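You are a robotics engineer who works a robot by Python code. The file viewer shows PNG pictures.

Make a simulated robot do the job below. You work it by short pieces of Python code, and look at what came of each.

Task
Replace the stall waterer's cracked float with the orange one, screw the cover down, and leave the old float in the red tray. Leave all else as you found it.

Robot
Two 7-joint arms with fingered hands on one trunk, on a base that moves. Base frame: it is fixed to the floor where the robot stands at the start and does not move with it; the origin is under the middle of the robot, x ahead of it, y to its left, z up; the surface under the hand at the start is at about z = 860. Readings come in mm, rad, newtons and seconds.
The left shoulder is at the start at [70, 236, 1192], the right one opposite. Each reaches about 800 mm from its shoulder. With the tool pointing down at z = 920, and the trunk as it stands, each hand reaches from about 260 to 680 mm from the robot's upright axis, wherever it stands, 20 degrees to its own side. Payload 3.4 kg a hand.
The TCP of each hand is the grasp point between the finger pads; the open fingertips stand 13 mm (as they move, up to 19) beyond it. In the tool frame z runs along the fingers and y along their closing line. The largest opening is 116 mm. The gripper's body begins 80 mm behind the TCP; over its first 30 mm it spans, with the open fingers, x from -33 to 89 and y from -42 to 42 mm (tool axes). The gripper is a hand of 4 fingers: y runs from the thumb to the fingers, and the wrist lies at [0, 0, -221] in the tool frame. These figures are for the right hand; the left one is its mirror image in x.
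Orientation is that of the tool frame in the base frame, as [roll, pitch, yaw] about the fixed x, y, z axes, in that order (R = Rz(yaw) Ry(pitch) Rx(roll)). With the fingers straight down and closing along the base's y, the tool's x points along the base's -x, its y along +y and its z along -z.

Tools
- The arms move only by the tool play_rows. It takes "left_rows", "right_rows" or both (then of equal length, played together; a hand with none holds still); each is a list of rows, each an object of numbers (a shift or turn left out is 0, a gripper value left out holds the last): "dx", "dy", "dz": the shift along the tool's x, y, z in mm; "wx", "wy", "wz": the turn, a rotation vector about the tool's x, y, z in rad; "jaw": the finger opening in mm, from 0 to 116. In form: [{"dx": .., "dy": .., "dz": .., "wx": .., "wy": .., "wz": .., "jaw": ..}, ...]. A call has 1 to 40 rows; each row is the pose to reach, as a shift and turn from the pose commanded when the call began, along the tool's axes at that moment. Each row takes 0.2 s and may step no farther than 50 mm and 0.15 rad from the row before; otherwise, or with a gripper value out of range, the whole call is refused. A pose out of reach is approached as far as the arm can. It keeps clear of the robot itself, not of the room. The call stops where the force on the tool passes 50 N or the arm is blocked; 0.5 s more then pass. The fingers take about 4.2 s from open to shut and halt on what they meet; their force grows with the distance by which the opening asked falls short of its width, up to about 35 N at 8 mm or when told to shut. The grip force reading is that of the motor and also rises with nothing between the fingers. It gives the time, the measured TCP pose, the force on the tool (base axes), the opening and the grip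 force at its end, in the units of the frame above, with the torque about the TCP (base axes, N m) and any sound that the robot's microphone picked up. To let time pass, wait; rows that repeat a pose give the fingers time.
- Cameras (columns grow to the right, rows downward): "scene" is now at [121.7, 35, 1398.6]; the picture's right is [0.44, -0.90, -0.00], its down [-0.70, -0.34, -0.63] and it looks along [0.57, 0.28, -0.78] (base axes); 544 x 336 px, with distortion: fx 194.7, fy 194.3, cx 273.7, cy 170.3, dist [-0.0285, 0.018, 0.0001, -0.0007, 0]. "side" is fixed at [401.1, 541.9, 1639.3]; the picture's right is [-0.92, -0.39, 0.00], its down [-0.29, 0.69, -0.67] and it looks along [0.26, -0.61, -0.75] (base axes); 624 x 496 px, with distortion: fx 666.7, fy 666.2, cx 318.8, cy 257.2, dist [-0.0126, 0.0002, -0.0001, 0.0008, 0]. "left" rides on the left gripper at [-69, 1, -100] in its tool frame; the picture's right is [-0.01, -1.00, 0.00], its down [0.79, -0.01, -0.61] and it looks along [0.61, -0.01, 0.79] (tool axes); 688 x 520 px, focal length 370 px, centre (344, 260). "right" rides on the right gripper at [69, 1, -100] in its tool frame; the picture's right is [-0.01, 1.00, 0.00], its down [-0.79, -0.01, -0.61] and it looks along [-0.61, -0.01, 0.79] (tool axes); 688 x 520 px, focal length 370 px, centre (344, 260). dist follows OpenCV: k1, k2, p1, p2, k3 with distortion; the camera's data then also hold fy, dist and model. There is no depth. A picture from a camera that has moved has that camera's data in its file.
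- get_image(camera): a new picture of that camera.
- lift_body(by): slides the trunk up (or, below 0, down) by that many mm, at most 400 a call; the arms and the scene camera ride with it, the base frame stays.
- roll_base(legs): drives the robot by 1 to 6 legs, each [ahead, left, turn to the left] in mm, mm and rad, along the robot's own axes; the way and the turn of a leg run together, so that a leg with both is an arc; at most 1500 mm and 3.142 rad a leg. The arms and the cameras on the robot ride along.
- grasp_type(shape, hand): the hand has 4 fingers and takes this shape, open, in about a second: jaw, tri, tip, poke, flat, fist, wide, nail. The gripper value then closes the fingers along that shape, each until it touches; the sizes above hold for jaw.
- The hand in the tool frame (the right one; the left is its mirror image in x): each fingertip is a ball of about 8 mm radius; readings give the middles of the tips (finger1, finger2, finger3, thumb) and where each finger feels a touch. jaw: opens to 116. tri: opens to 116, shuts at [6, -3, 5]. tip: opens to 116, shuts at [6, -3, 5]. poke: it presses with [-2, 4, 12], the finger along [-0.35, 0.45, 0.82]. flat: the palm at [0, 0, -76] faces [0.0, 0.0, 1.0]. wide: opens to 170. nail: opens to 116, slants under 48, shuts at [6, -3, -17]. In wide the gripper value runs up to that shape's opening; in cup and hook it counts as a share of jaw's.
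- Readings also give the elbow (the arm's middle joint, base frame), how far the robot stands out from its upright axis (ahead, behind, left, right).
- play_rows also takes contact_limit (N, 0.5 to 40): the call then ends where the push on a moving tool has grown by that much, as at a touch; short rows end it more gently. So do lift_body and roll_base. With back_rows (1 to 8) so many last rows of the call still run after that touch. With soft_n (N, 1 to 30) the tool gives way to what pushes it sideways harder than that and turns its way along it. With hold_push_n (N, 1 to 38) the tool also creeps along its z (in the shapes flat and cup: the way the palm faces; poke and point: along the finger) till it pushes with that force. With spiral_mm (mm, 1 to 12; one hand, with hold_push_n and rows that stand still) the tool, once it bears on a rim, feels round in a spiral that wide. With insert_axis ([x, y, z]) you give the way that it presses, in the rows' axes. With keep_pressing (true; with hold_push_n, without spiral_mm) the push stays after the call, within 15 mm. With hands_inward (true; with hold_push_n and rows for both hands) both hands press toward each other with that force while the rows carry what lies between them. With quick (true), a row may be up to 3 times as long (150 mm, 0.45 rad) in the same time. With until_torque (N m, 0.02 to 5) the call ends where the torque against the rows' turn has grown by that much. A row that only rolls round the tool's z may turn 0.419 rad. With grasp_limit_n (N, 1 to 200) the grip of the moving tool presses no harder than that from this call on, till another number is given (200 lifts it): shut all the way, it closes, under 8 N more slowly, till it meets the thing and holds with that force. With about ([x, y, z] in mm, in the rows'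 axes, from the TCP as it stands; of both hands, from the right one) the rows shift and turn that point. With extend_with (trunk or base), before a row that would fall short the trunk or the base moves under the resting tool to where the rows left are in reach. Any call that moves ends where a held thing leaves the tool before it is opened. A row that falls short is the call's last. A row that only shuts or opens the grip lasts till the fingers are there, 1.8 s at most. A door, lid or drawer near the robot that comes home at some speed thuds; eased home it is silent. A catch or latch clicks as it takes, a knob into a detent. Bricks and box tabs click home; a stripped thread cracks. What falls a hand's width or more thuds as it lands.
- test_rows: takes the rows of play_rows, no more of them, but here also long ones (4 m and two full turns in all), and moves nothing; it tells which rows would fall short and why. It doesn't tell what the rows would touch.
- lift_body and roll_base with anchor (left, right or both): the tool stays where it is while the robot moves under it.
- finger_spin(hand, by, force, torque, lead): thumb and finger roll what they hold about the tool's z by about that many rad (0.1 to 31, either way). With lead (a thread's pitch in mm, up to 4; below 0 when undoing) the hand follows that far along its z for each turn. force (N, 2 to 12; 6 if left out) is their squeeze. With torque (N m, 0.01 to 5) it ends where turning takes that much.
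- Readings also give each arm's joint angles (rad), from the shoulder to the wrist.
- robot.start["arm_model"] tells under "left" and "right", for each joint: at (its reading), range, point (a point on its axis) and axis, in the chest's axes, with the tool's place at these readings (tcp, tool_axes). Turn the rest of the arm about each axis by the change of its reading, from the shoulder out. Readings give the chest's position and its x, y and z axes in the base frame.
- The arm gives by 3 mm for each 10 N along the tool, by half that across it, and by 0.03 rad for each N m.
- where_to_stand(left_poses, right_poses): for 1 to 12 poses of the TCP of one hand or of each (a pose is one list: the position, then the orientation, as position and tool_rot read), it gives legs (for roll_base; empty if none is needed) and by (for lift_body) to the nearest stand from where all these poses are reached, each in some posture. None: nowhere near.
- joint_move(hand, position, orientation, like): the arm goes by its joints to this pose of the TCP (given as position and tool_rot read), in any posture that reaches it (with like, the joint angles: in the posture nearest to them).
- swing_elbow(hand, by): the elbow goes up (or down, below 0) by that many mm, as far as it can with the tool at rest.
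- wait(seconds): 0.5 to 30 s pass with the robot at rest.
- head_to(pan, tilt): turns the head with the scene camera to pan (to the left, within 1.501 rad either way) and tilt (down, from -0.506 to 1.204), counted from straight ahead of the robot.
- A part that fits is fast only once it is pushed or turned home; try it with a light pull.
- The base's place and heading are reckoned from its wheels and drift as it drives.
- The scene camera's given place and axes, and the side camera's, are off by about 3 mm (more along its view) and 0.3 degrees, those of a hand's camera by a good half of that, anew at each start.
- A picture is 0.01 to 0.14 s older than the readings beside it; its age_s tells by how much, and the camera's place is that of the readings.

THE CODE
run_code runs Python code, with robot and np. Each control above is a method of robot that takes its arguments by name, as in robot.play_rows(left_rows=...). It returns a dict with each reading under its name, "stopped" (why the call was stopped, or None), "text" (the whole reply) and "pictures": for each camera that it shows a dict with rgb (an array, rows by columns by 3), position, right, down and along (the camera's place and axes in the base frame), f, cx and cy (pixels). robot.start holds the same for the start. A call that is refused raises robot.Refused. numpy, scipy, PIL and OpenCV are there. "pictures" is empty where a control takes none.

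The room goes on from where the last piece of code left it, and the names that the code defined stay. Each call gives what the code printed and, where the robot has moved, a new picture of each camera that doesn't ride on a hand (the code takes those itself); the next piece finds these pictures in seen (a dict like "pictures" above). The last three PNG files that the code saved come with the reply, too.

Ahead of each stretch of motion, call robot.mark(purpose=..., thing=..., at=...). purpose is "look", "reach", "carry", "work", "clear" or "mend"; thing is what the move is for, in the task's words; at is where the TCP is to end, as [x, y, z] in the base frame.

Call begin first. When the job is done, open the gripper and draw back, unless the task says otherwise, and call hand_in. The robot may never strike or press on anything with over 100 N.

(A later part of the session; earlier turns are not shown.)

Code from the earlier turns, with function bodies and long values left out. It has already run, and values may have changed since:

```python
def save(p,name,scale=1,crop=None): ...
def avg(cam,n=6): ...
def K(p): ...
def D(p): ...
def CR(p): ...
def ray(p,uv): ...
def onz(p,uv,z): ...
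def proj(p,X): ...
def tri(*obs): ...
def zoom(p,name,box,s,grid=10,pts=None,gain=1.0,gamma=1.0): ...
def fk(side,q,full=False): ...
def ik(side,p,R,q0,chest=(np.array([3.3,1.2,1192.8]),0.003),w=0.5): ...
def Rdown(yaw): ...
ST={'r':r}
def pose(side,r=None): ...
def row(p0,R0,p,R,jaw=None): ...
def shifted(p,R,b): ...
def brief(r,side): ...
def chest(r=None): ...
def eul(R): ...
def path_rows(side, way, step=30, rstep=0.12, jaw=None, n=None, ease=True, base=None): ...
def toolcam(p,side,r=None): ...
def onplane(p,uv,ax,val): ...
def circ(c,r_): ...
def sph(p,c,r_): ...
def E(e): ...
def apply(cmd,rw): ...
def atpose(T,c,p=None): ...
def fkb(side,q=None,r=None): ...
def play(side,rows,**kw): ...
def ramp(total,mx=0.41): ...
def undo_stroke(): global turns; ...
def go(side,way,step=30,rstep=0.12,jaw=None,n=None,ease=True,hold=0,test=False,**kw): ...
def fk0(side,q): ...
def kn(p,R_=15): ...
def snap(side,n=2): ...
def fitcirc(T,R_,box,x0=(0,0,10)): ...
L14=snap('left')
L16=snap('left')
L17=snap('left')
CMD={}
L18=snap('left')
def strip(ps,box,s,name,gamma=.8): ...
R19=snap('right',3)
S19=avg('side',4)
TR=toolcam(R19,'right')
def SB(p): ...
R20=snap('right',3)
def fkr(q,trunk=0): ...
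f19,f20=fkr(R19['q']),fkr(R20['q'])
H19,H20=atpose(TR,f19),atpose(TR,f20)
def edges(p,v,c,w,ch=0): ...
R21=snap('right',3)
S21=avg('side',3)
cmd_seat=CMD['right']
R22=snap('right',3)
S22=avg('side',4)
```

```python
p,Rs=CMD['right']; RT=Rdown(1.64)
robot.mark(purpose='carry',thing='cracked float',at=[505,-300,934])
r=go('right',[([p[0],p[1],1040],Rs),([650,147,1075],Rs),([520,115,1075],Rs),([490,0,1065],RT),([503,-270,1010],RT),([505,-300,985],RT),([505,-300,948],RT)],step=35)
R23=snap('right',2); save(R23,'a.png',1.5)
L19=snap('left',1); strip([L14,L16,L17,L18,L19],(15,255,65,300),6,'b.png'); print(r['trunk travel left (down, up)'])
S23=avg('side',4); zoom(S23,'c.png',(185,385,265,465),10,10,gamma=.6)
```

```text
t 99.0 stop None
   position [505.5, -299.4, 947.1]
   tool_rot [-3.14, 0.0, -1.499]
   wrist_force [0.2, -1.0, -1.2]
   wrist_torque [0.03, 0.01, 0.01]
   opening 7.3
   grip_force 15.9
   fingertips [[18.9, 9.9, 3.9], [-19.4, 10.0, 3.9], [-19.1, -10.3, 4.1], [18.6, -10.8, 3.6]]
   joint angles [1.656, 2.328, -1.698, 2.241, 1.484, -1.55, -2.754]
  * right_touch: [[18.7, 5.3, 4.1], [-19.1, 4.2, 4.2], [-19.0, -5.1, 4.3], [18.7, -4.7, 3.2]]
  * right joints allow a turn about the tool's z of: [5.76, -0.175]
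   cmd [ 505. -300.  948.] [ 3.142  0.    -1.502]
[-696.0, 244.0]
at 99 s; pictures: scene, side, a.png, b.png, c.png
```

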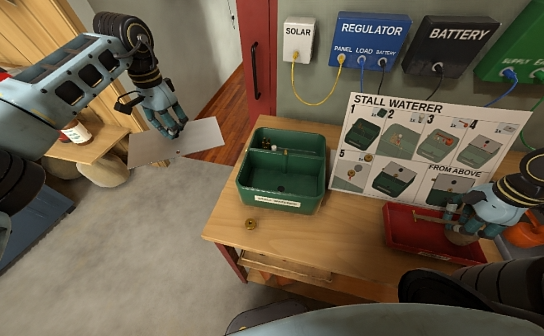

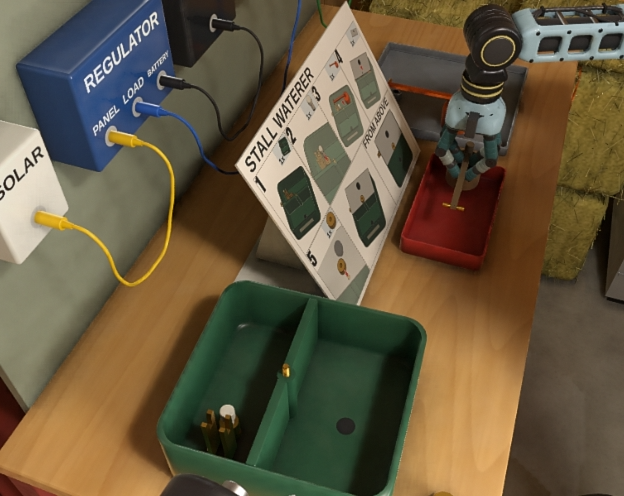

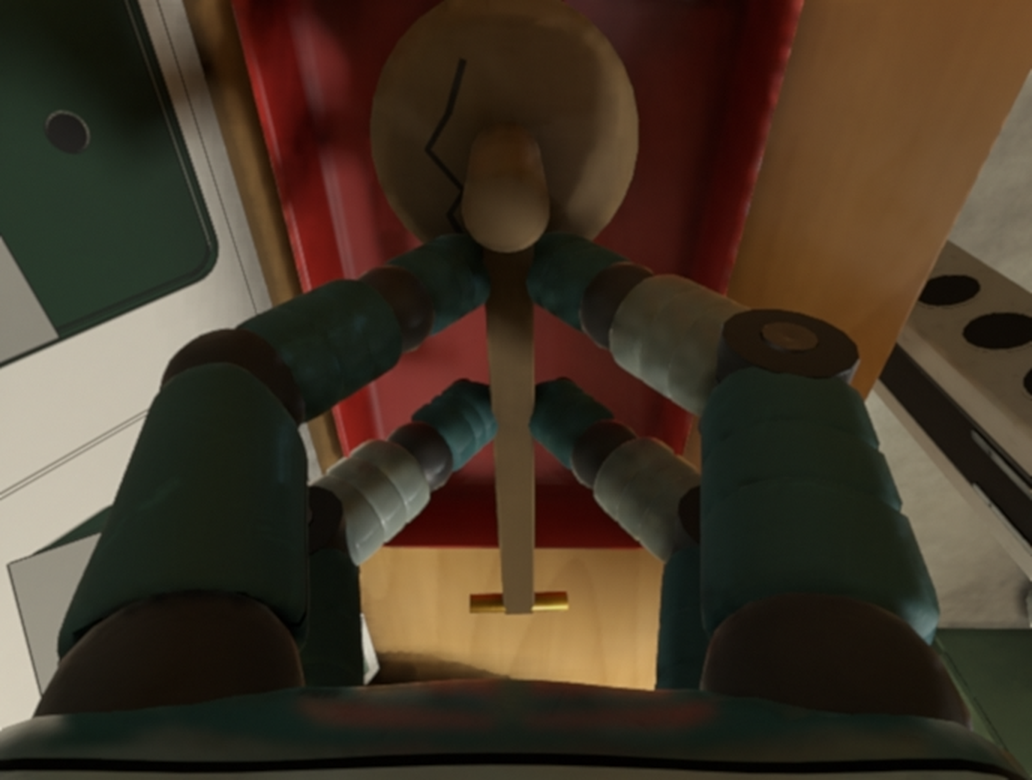

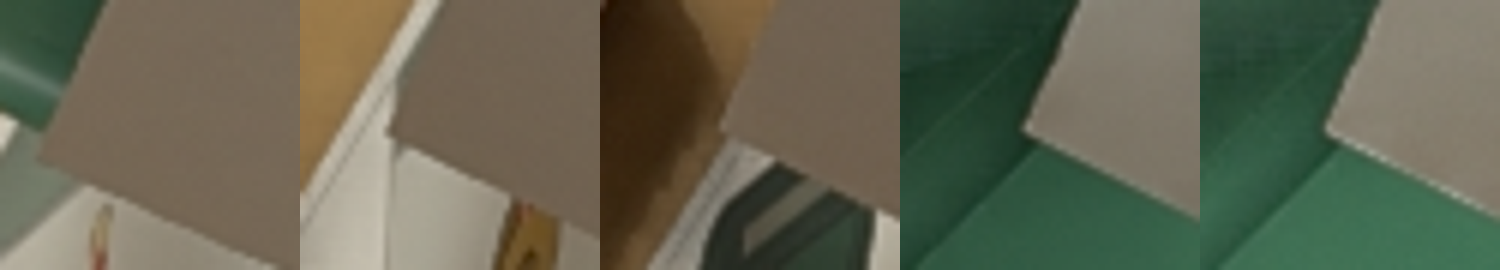

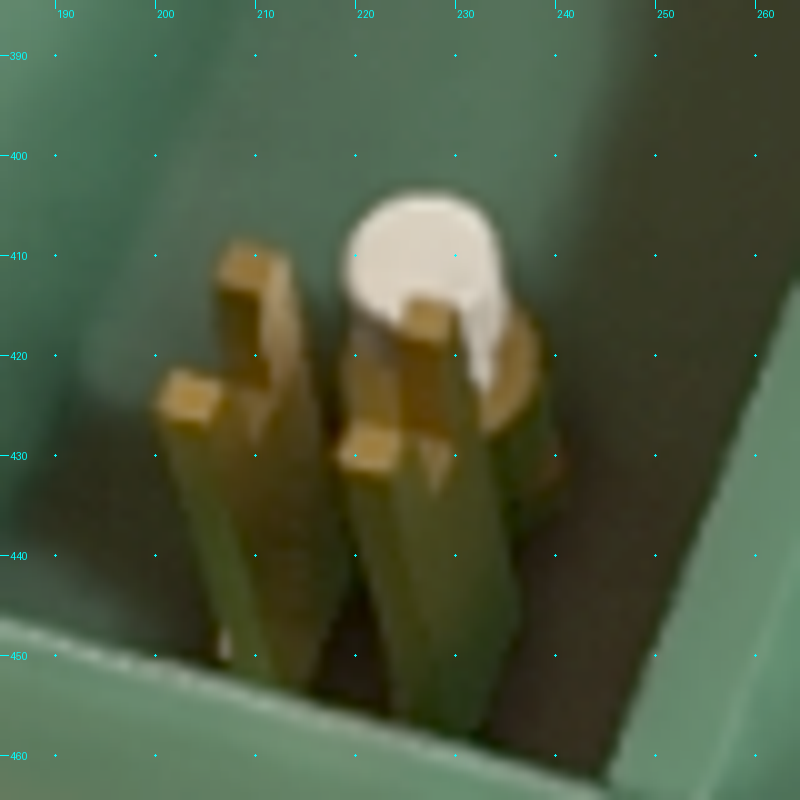

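```python
def touch_down(side,dist,limit=2.0,step=3):
    c0=CMD[side]; m0=pose(side)
    n=int(np.ceil(dist/step))
    r=play(side,[dict(dz=float(d)) for d in np.linspace(dist/n,dist,n)],contact_limit=limit)
    if r['stopped']:
        dz=(c0[1].T@(pose(side)[0]-c0[0]))[2]; CMD[side]=apply(c0,dict(dz=dz))
    return r
r=touch_down('right',24,1.8)
R24=snap('right',2); save(R24,'a.png',1.2)
```

```text
t 101.3 stop stopped in row 8 (right hand): the force on the tool changed by as much as was asked; the commanded pose now lies on the row's line, as far along as the tool got
   position [505.6, -298.1, 927.0]
   tool_rot [-3.14, 0.0, -1.499]
   wrist_force [-0.3, -0.4, 1.3]
   wrist_torque [-0.02, 0.05, -0.02]
   opening 6.9
   grip_force 16.4
   fingertips [[19.0, 9.3, 3.9], [-19.4, 10.0, 3.9], [-19.1, -10.3, 4.1], [19.0, -11.5, 4.0]]
   joint angles [1.634, 2.314, -1.759, 2.232, 1.449, -1.48, -2.745]
  * right_touch: [[17.6, 4.0, 3.7], [-19.7, 4.8, 4.2], [-17.5, -4.5, 4.0], [19.0, -7.0, 3.7]]
  * right joints allow a turn about the tool's z of: [5.934, -0.175]
  * stopped in row 8 (right hand): the force on the tool changed by as much as was asked; the commanded pose now lies on the row's line, as far along as the tool got
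   cmd [ 505.6 -298.1  927. ] [-3.14   0.    -1.499]
at 101 s; pictures: scene, side, a.png
```

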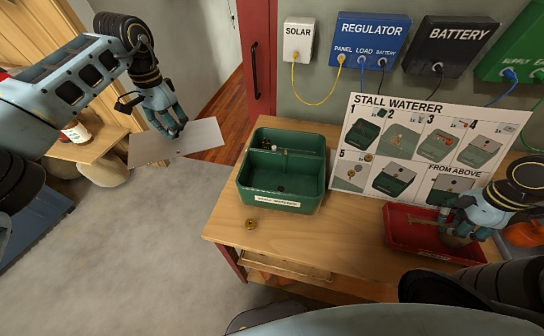

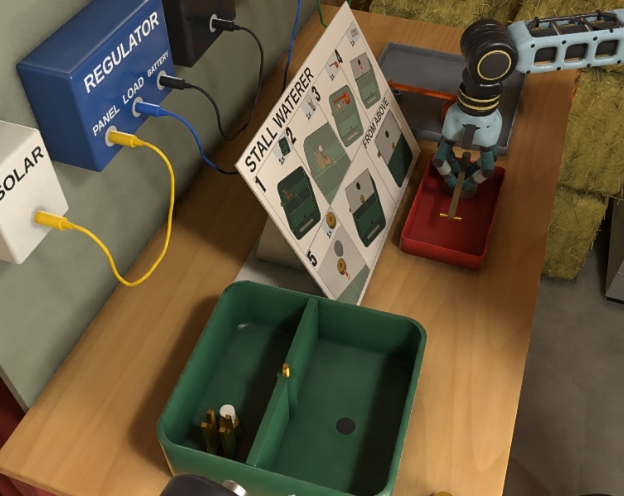

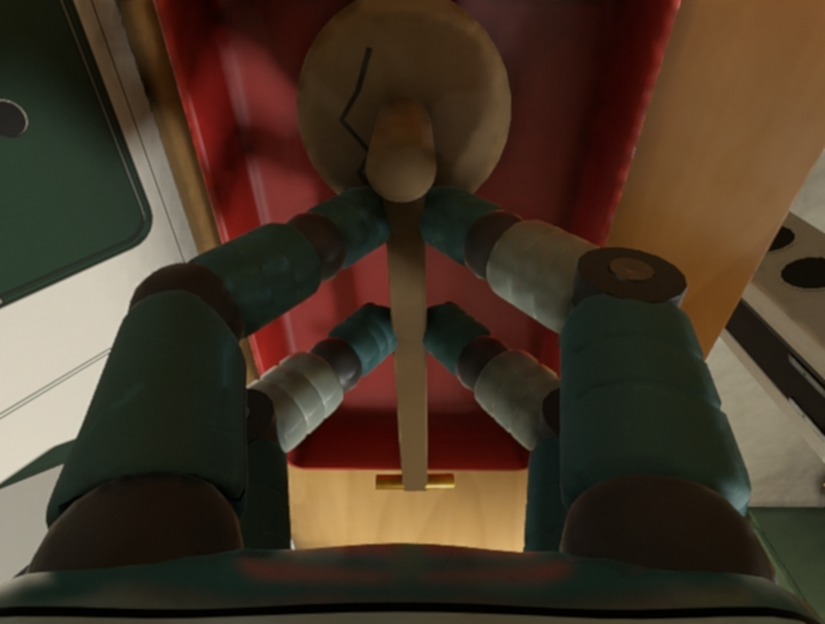

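```python
robot.mark(purpose='clear',thing='cracked float',at=[505,-300,985])
r=play('right',[dict(jaw=28)])
R25=snap('right',1); save(R25,'a.png',1.0)
robot.mark(purpose='reach',thing='orange float',at=[604,-499,928])
RO=Rdown(0.045); p,Rs=CMD['right']
r=go('right',[([p[0],p[1],985],Rs),([515,-335,1005],Rdown(1.35)),([597,-492,1005],Rdown(0.1)),([604,-499,985],RO)],step=30)
R26=snap('right',3); save(R26,'r.png',2)
S26=avg('side',4)
```

```text
t 102.5 stop None
   position [503.4, -297.9, 925.6]
   tool_rot [-3.14, 0.0, -1.499]
   wrist_force [-0.1, 1.2, 0.0]
   wrist_torque [-0.01, 0.0, 0.0]
   opening 29.6
   grip_force 0.0
   fingertips [[18.9, 21.9, 3.5], [-18.5, 22.3, 5.6], [-19.0, -21.7, 4.4], [19.2, -21.9, 3.8]]
   joint angles [1.634, 2.318, -1.759, 2.236, 1.447, -1.48, -2.745]
  * right_mean force: [0.06, 0.1, 0.42]
  * right joints allow a turn about the tool's z of: [5.934, -0.175]
   cmd [ 505. -300.  927.] [ 3.142  0.    -1.502]
t 106.8 stop None
   position [604.0, -497.7, 985.4]
   tool_rot [3.139, 0.003, -3.092]
   wrist_force [-0.6, -0.2, 0.1]
   wrist_torque [0.02, 0.02, 0.01]
   opening 29.6
   grip_force 0.0
   fingertips [[18.9, 21.9, 3.5], [-18.5, 22.3, 5.6], [-19.0, -21.7, 4.4], [19.2, -21.9, 3.8]]
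   joint angles [1.616, 1.981, -1.543, 1.222, 1.536, -1.625, -1.84]
  * right joints allow a turn about the tool's z of: [4.712, -1.047]
   cmd [ 604. -499.  985.] [-3.142  0.    -3.097]
at 107 s; pictures: scene, side, a.png, r.png
```

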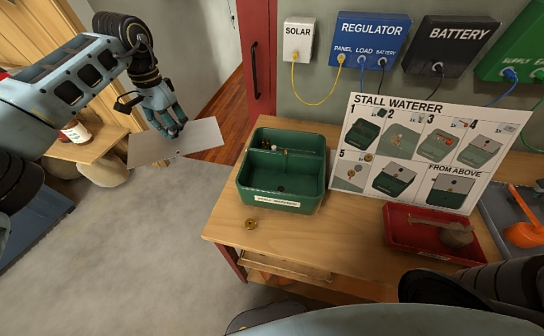

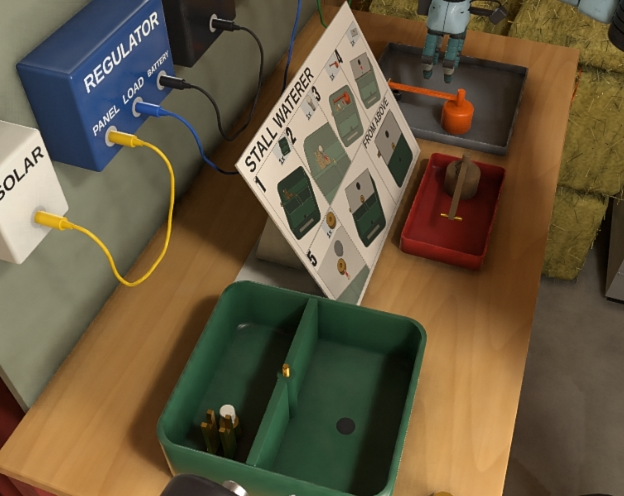

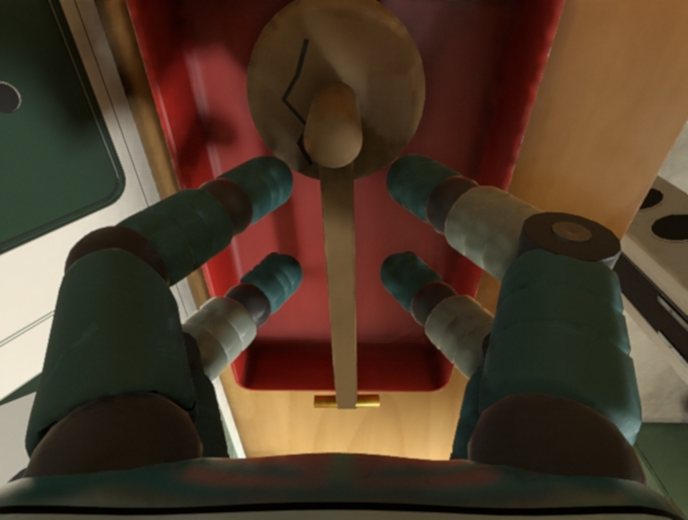

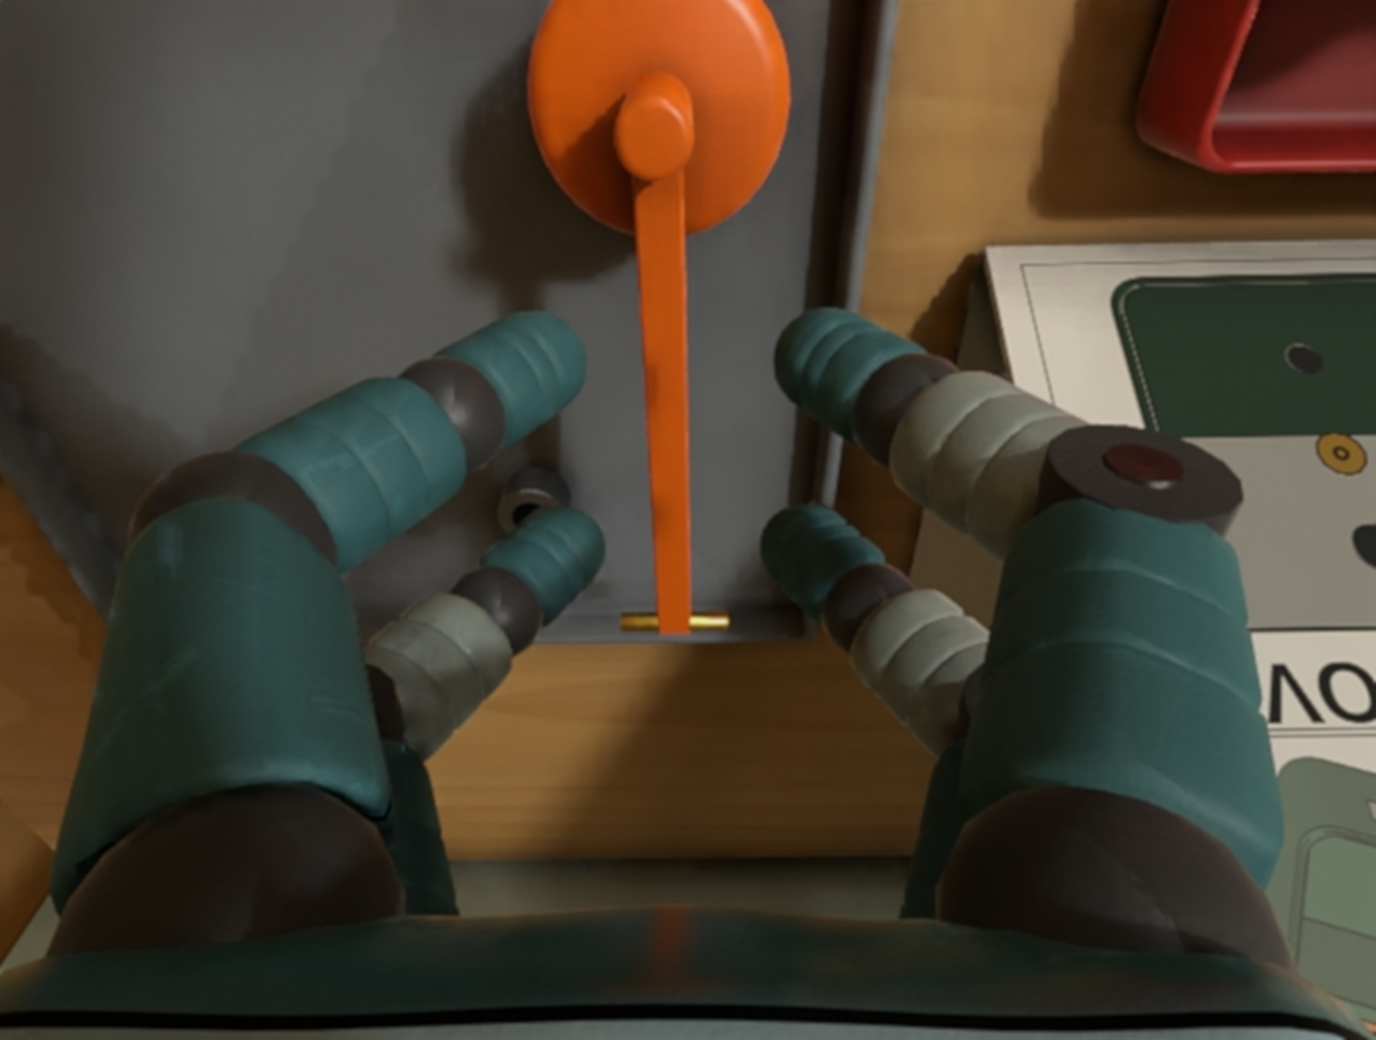

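```python
from scipy.optimize import brentq
def floatpose(stem,end,L_=137.0):
    f=lambda z:np.linalg.norm((onplane(TR,stem,2,z-15)-onplane(TR,end,2,z))[:2])-L_
    z=brentq(f,-40,150); a,b=onplane(TR,stem,2,z-15),onplane(TR,end,2,z)
    return a,b,np.arctan2((a-b)[1],(a-b)[0])
print('R19',floatpose((342.8,69),(343.3,313.7)))
print('R20',floatpose((339,141),(343.7,410.5)))
print('R21',floatpose((337.5,139.5),(343,409.3)))
print('R26',floatpose((326.3,68.3),(337.3,316.8)))
strip([R19,R26],(295,25,375,105),9,'a.png',.7); strip([R19,R26],(295,285,375,345),9,'b.png',.7)
```

```text
R19 (array([42.885,  1.3  , 44.753]), array([-94.105,  -0.365,  59.753]), np.float64(0.012156040458930135))
R20 (array([ 38.821,   0.564, -16.248]), array([-98.177,  -0.104,  -1.248]), np.float64(0.00487821254451095))
R21 (array([ 38.984,   0.219, -15.716]), array([-98.015,  -0.442,  -0.716]), np.float64(0.0048215353870597975))
R26 (array([43.767, -4.347, 41.357]), array([-93.232,  -3.946,  56.357]), np.float64(-0.002929875004385156))
at 107 s; pictures: a.png, b.png
```

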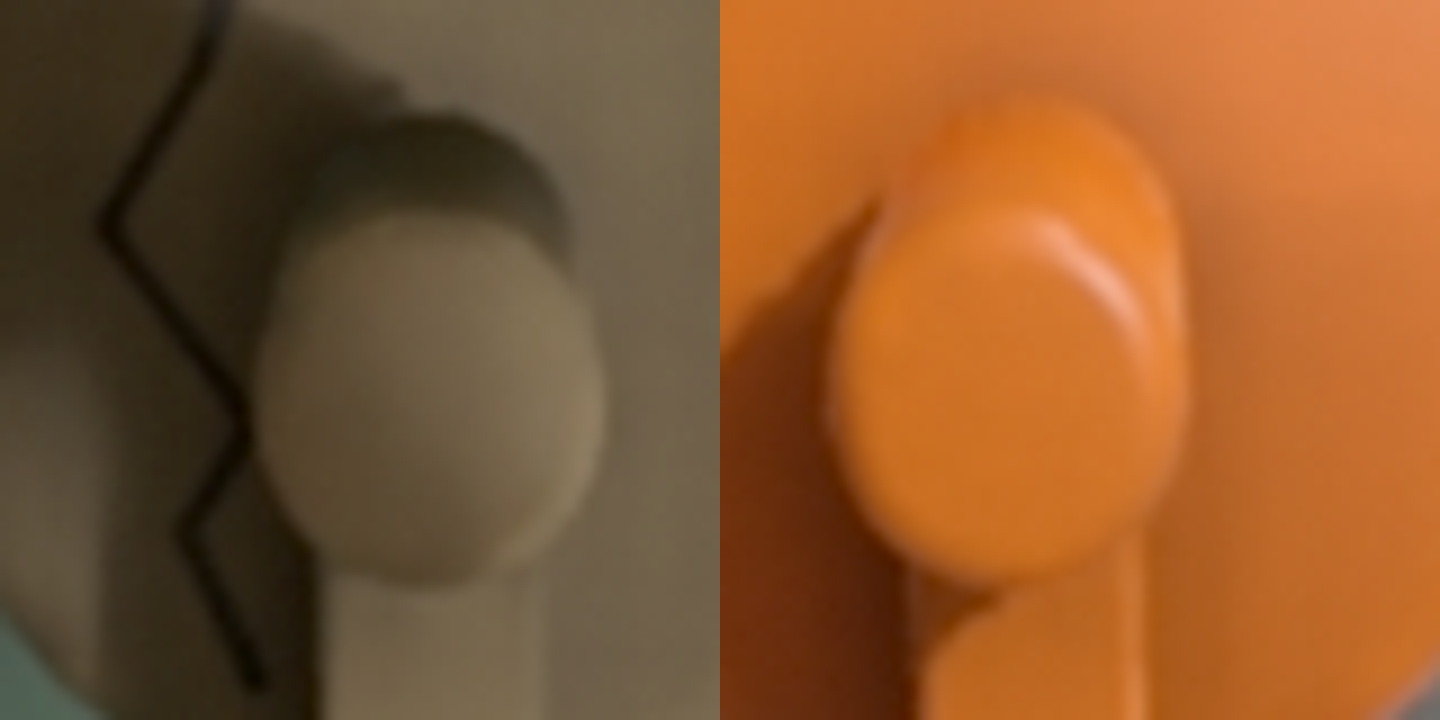

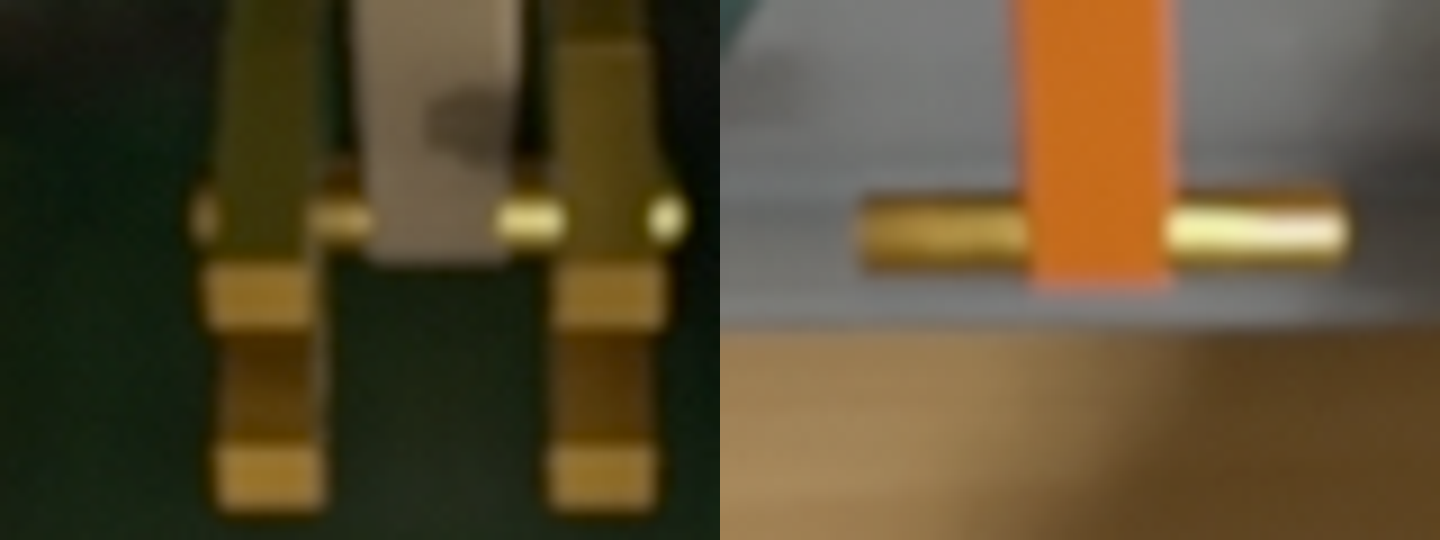

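```python
tgt=apply(CMD['right'],dict(dx=4.6,dy=-4.3,dz=56.5,wz=-0.005)); mid=apply(CMD['right'],dict(dx=4.6,dy=-4.3,dz=28,wz=-0.005))
r=go('right',[mid,tgt],n=7,jaw=22)
R27=snap('right',3); save(R27,'r.png',1.5)
strip([R21,R27],(295,70,385,180),8,'a.png',.7); strip([R22,R27],(295,370,385,430),8,'b.png',.7)
```

```text
t 108.7 stop None
   position [599.0, -502.2, 929.1]
   tool_rot [3.137, 0.003, -3.094]
   wrist_force [0.5, -0.9, 0.3]
   wrist_torque [0.05, 0.0, -0.02]
   opening 23.4
   grip_force 0.0
   fingertips [[18.5, 18.8, 4.4], [-18.4, 19.5, 3.9], [-18.6, -18.4, 4.0], [19.2, -19.3, 4.3]]
   joint angles [1.62, 1.984, -1.731, 1.206, 1.6, -1.45, -1.857]
  * right joints allow a turn about the tool's z of: [4.887, -1.047]
   cmd [ 599.598 -503.503  928.5  ] [-3.142  0.    -3.092]
at 109 s; pictures: scene, side, r.png, a.png, b.png
```

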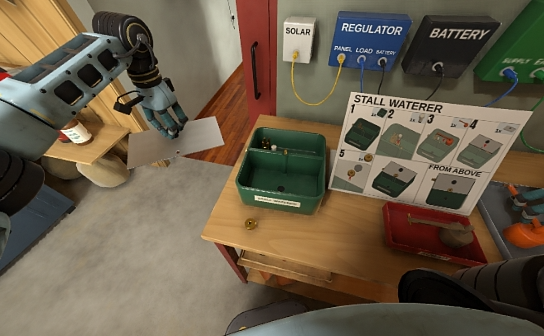

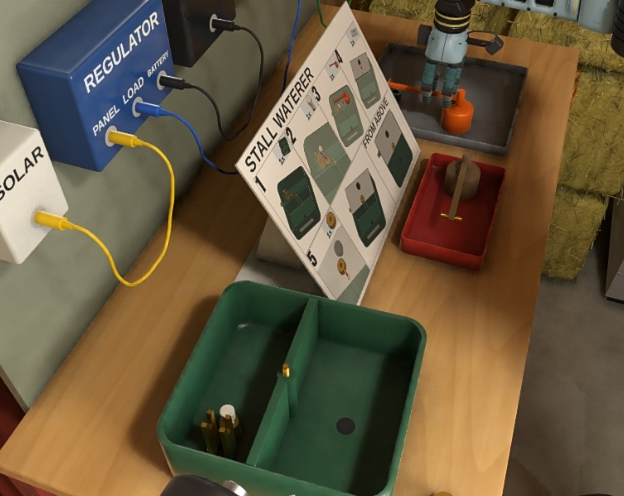

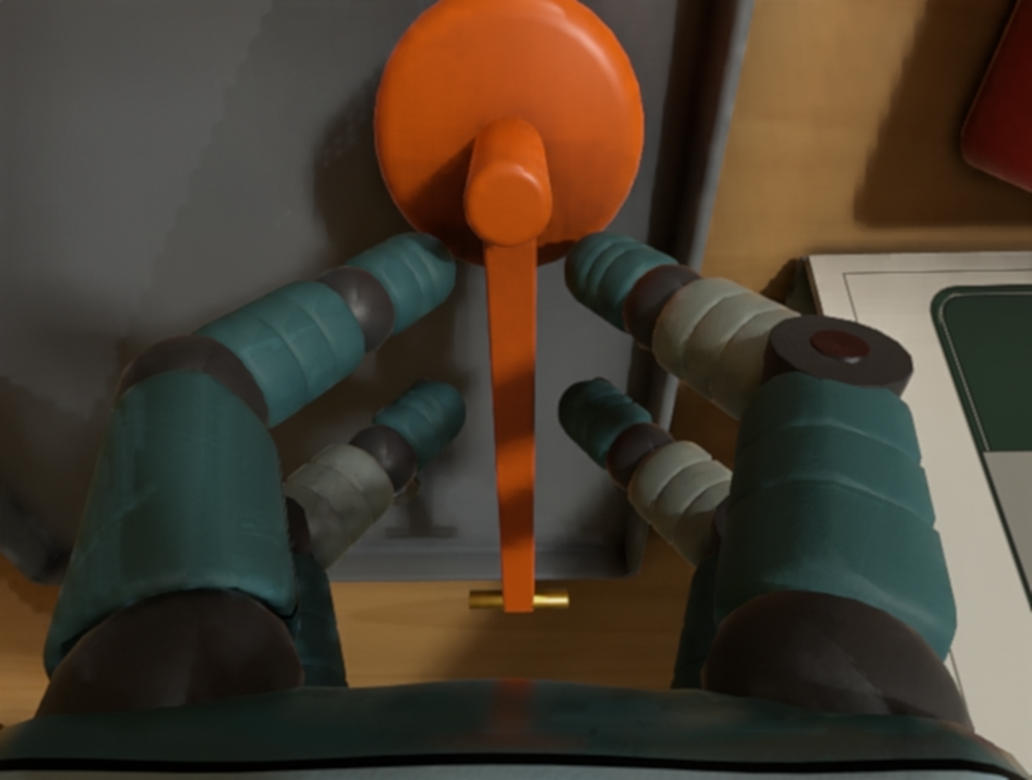

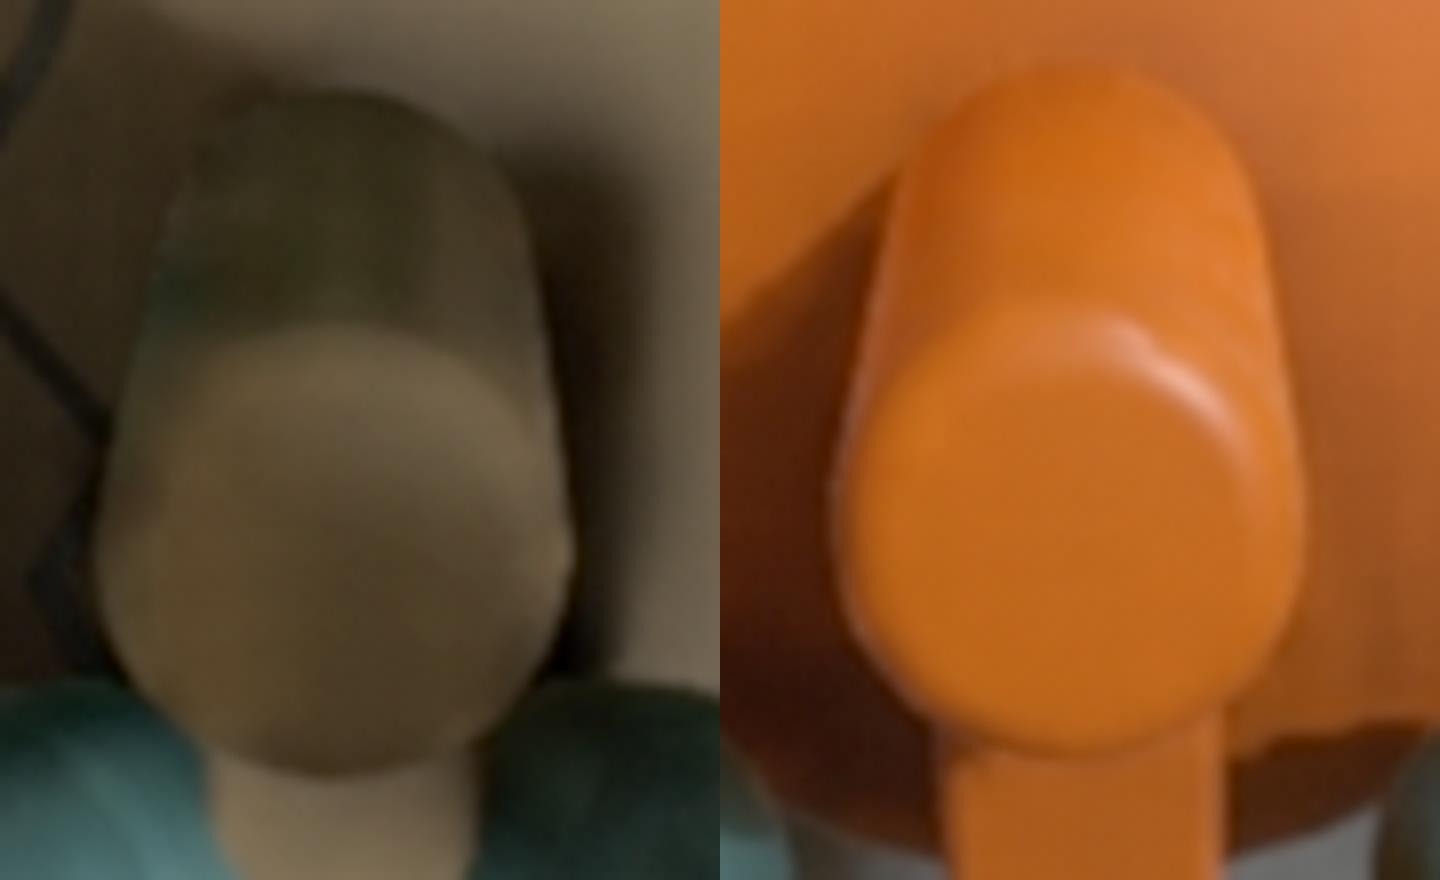

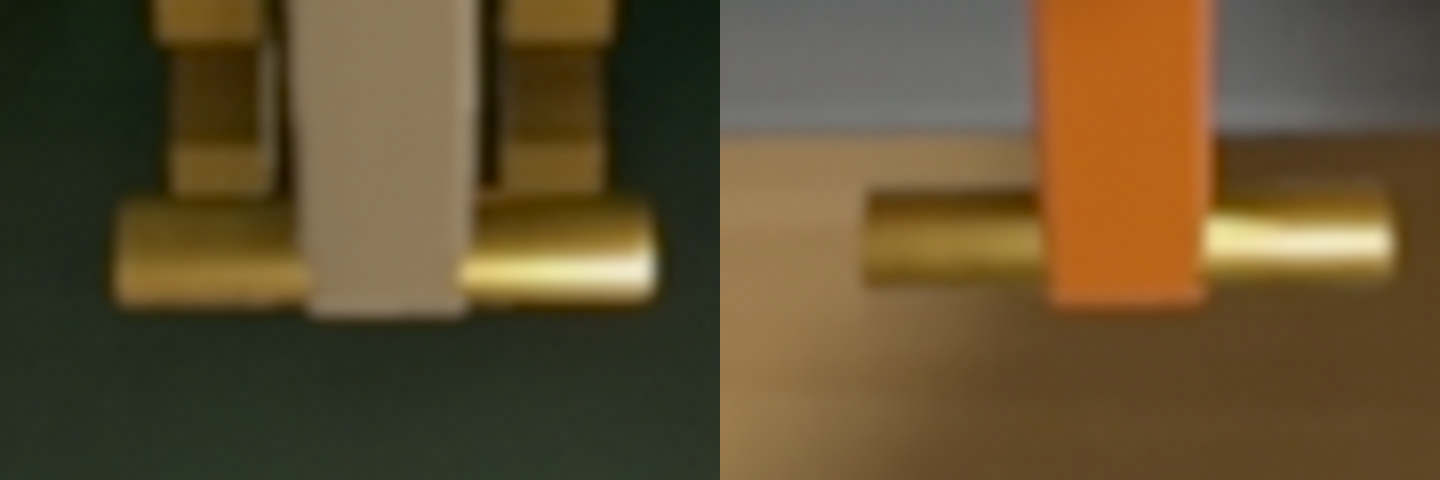

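```python
robot.mark(purpose='carry',thing='orange float',at=[664.3,147.9,935])
r=play('right',[dict(jaw=0)],grasp_limit_n=18)
R28=snap('right',2); save(R28,'a.png',1.0)
assert r['right_opening']>4 and r['right_grip_force']>8
p,Ro=CMD['right']; ps,Rs=cmd_seat
r=go('right',[([p[0],p[1],985],Ro),([570,-495,1035],Rdown(0.15)),([495,-400,1060],Rdown(0.6)),([480,-150,1070],Rdown(1.2)),([520,110,1075],Rdown(1.6)),([650,147,1075],Rs),([ps[0],ps[1],1040],Rs),([ps[0],ps[1],1025],Rs)],step=32)
R29=snap('right',2); save(R29,'r.png',1.5)
```

```text
t 110.1 stop None
   position [599.0, -502.3, 928.8]
   tool_rot [3.137, 0.003, -3.094]
   wrist_force [0.6, 0.0, 0.4]
   wrist_torque [0.03, 0.02, 0.0]
   opening 6.1
   grip_force 18.5
   fingertips [[18.8, 10.9, 3.0], [-19.3, 11.2, 3.8], [-19.5, -9.7, 3.9], [19.0, -8.6, 4.2]]
   joint angles [1.62, 1.984, -1.733, 1.206, 1.6, -1.449, -1.857]
  * right_mean force: [-0.06, -0.13, 0.14]
  * right_touch: [[19.0, 6.4, 3.8], [-18.1, 5.9, 4.0], [-19.1, -4.5, 4.0], [17.7, -4.4, 3.6]]
  * right joints allow a turn about the tool's z of: [4.887, -1.047]
   cmd [ 599.598 -503.503  928.5  ] [-3.142  0.    -3.092]
t 118.7 stop None
   position [663.0, 149.1, 1026.9]
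   tool_rot [-3.141, 0.003, -1.464]
   wrist_force [-0.5, 1.2, -0.5]
   wrist_torque [0.01, 0.0, 0.01]
   opening 6.6
   grip_force 18.2
   fingertips [[18.8, 10.9, 3.0], [-19.3, 11.2, 3.8], [-19.9, -9.1, 4.2], [19.0, -8.6, 4.2]]
   joint angles [1.567, 0.588, -1.382, 1.246, 1.506, -1.742, -2.054]
  * right_touch: [[19.5, 5.8, 3.8], [-17.6, 6.3, 3.3], [-19.2, -3.8, 3.9], [17.9, -4.1, 4.2]]
  * right joints allow a turn about the tool's z of: [5.061, -0.873]
   cmd [ 664.275  147.891 1025.   ] [ 3.142  0.    -1.466]
at 119 s; pictures: scene, side, a.png, r.png
```

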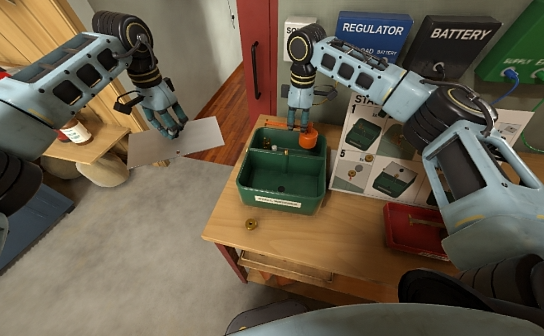

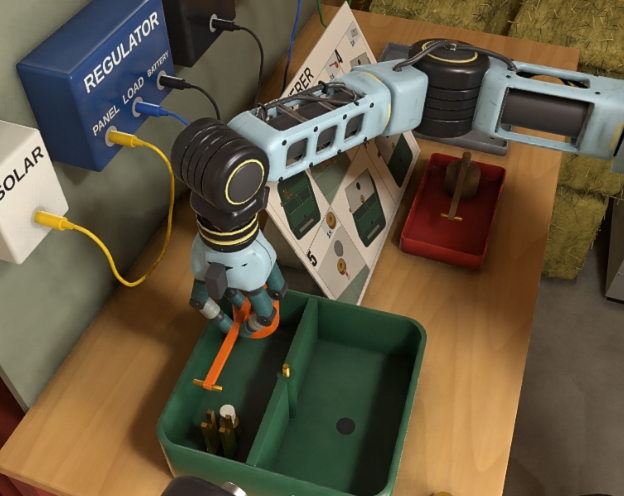

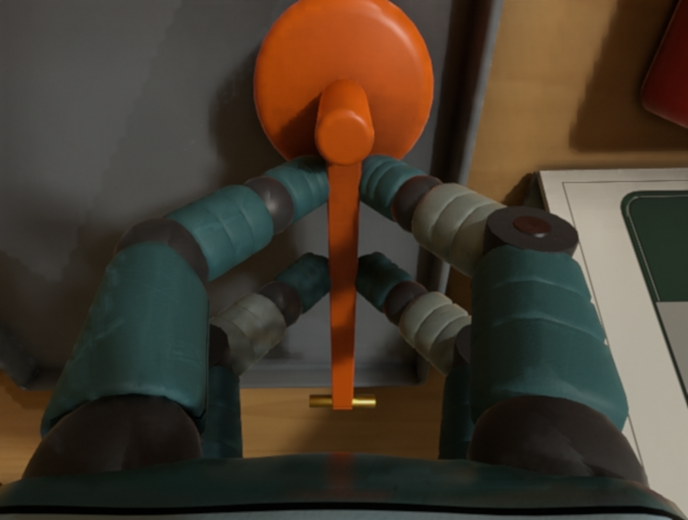

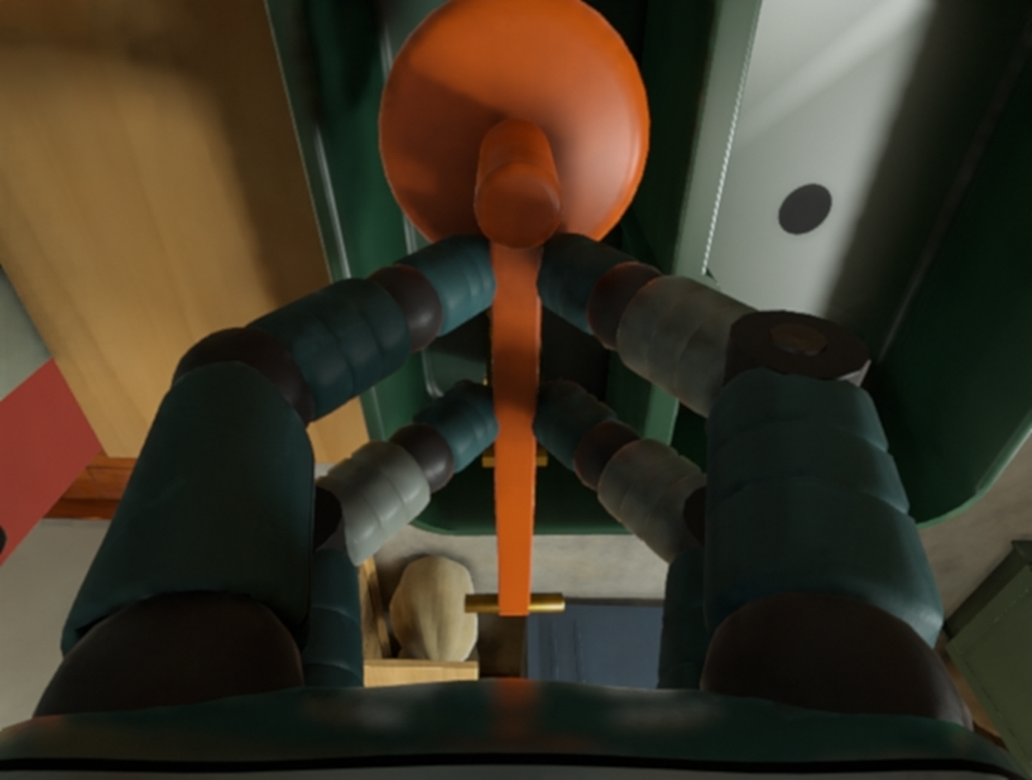

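```python
r=go('right',[([ps[0],ps[1],961],Rs)],step=12)
R30=snap('right',3); S30=avg('side',4)
strip([R22,R30],(295,340,385,430),8,'a.png',.7); strip([S22,S30],(190,385,255,450),11,'b.png',.7)
```

```text
t 120.6 stop None
   position [663.0, 148.3, 963.1]
   tool_rot [3.14, 0.003, -1.464]
   wrist_force [-0.8, -0.2, -0.1]
   wrist_torque [0.05, -0.01, -0.01]
   opening 6.6
   grip_force 17.7
   fingertips [[18.8, 10.9, 3.0], [-19.3, 11.2, 3.8], [-19.9, -9.1, 4.2], [19.0, -8.6, 4.2]]
   joint angles [1.466, 0.6, -1.433, 1.264, 1.464, -1.616, -2.051]
  * right_touch: [[19.5, 6.5, 4.1], [-18.7, 6.0, 3.8], [-18.9, -3.5, 3.7], [19.0, -4.2, 4.0]]
  * right joints allow a turn about the tool's z of: [5.061, -0.873]
   cmd [664.275 147.891 961.   ] [ 3.142  0.    -1.466]
at 121 s; pictures: scene, side, a.png, b.png
```

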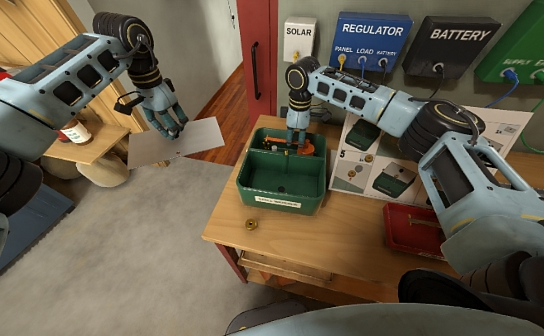

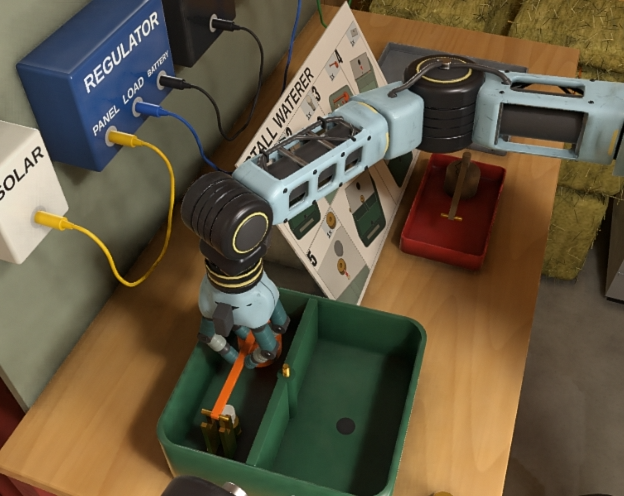

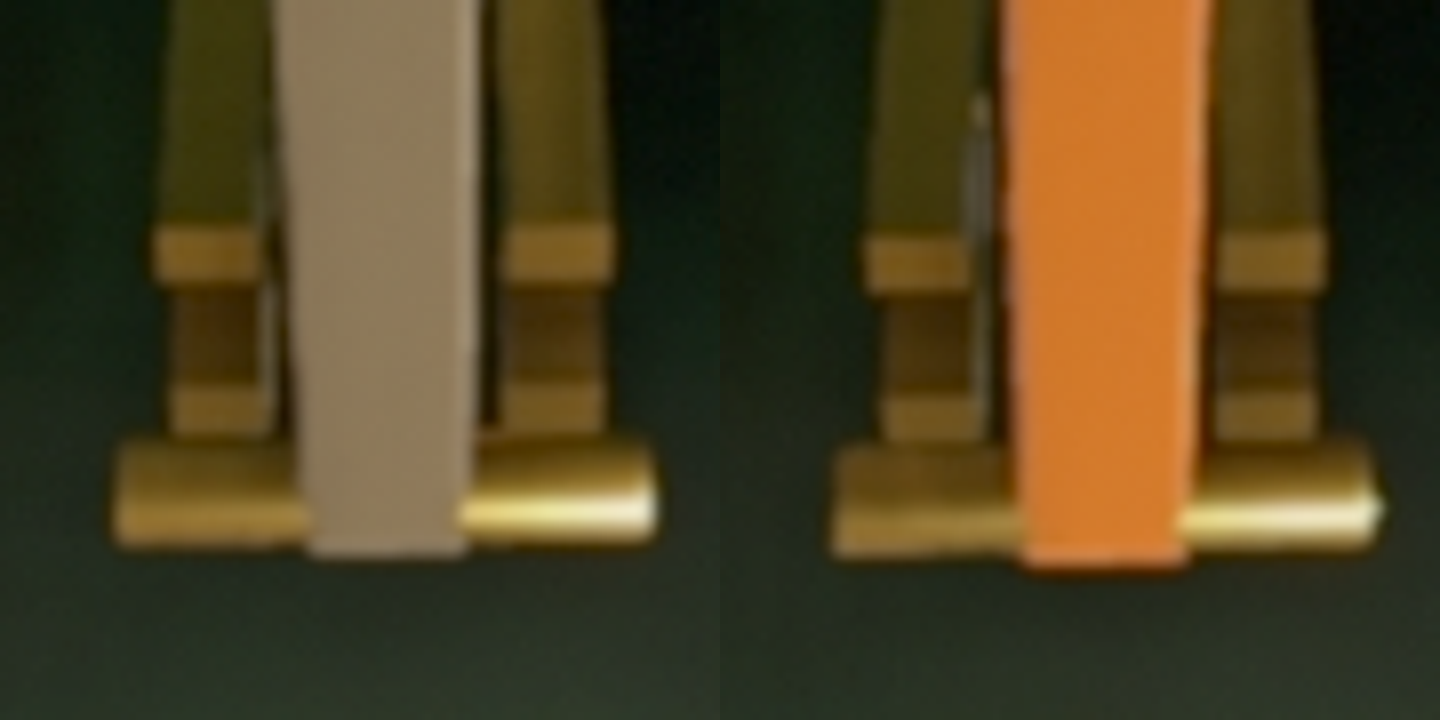

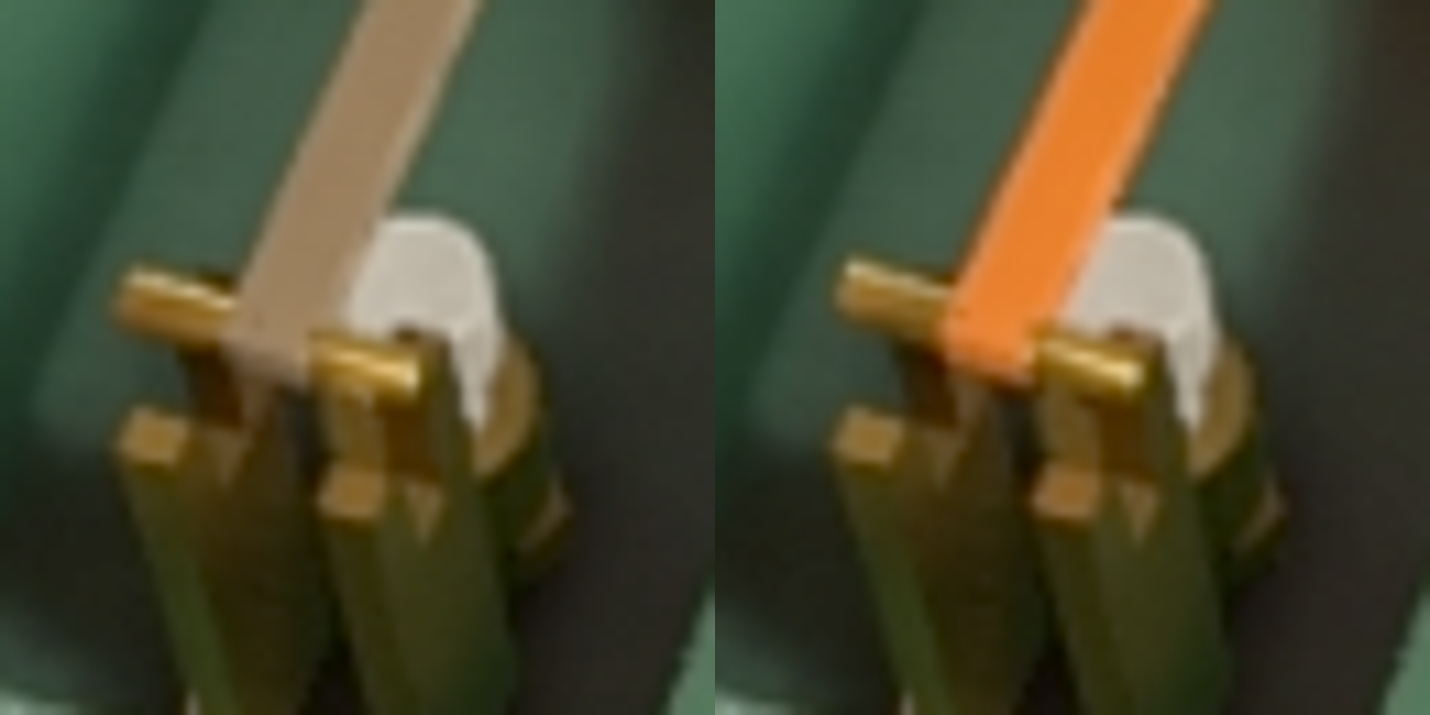

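```python
c0=CMD['right']
rows=[dict(dz=float(d),dy=-1.3*min(1,d/8),wz=-0.011*min(1,d/8)) for d in (4,8,12,16,19,22,24,26,27.5)]
r=play('right',rows,contact_limit=2.5)
R31=snap('right',3); S31=avg('side',4)
strip([R21,R31],(295,370,385,455),8,'a.png',.7); strip([S21,S31],(190,385,255,450),11,'b.png',.7)
```

```text
t 122.7 stop None
   position [664.5, 149.4, 936.0]
   tool_rot [3.14, 0.003, -1.457]
   wrist_force [0.3, 2.2, 1.3]
   wrist_torque [0.03, -0.03, 0.08]
   opening 6.6
   grip_force 17.5
   fingertips [[18.8, 10.9, 3.0], [-19.3, 11.2, 3.8], [-19.9, -9.1, 4.2], [19.0, -8.6, 4.2]]
   joint angles [1.419, 0.593, -1.443, 1.244, 1.438, -1.566, -2.073]
  * right_touch: [[19.0, 5.5, 4.2], [-19.6, 5.6, 3.5], [-19.9, -4.3, 4.1], [17.8, -4.8, 3.5]]
  * right joints allow a turn about the tool's z of: [5.061, -0.873]
   cmd [665.568 148.027 933.5  ] [ 3.142  0.    -1.455]
at 123 s; pictures: scene, side, a.png, b.png
```

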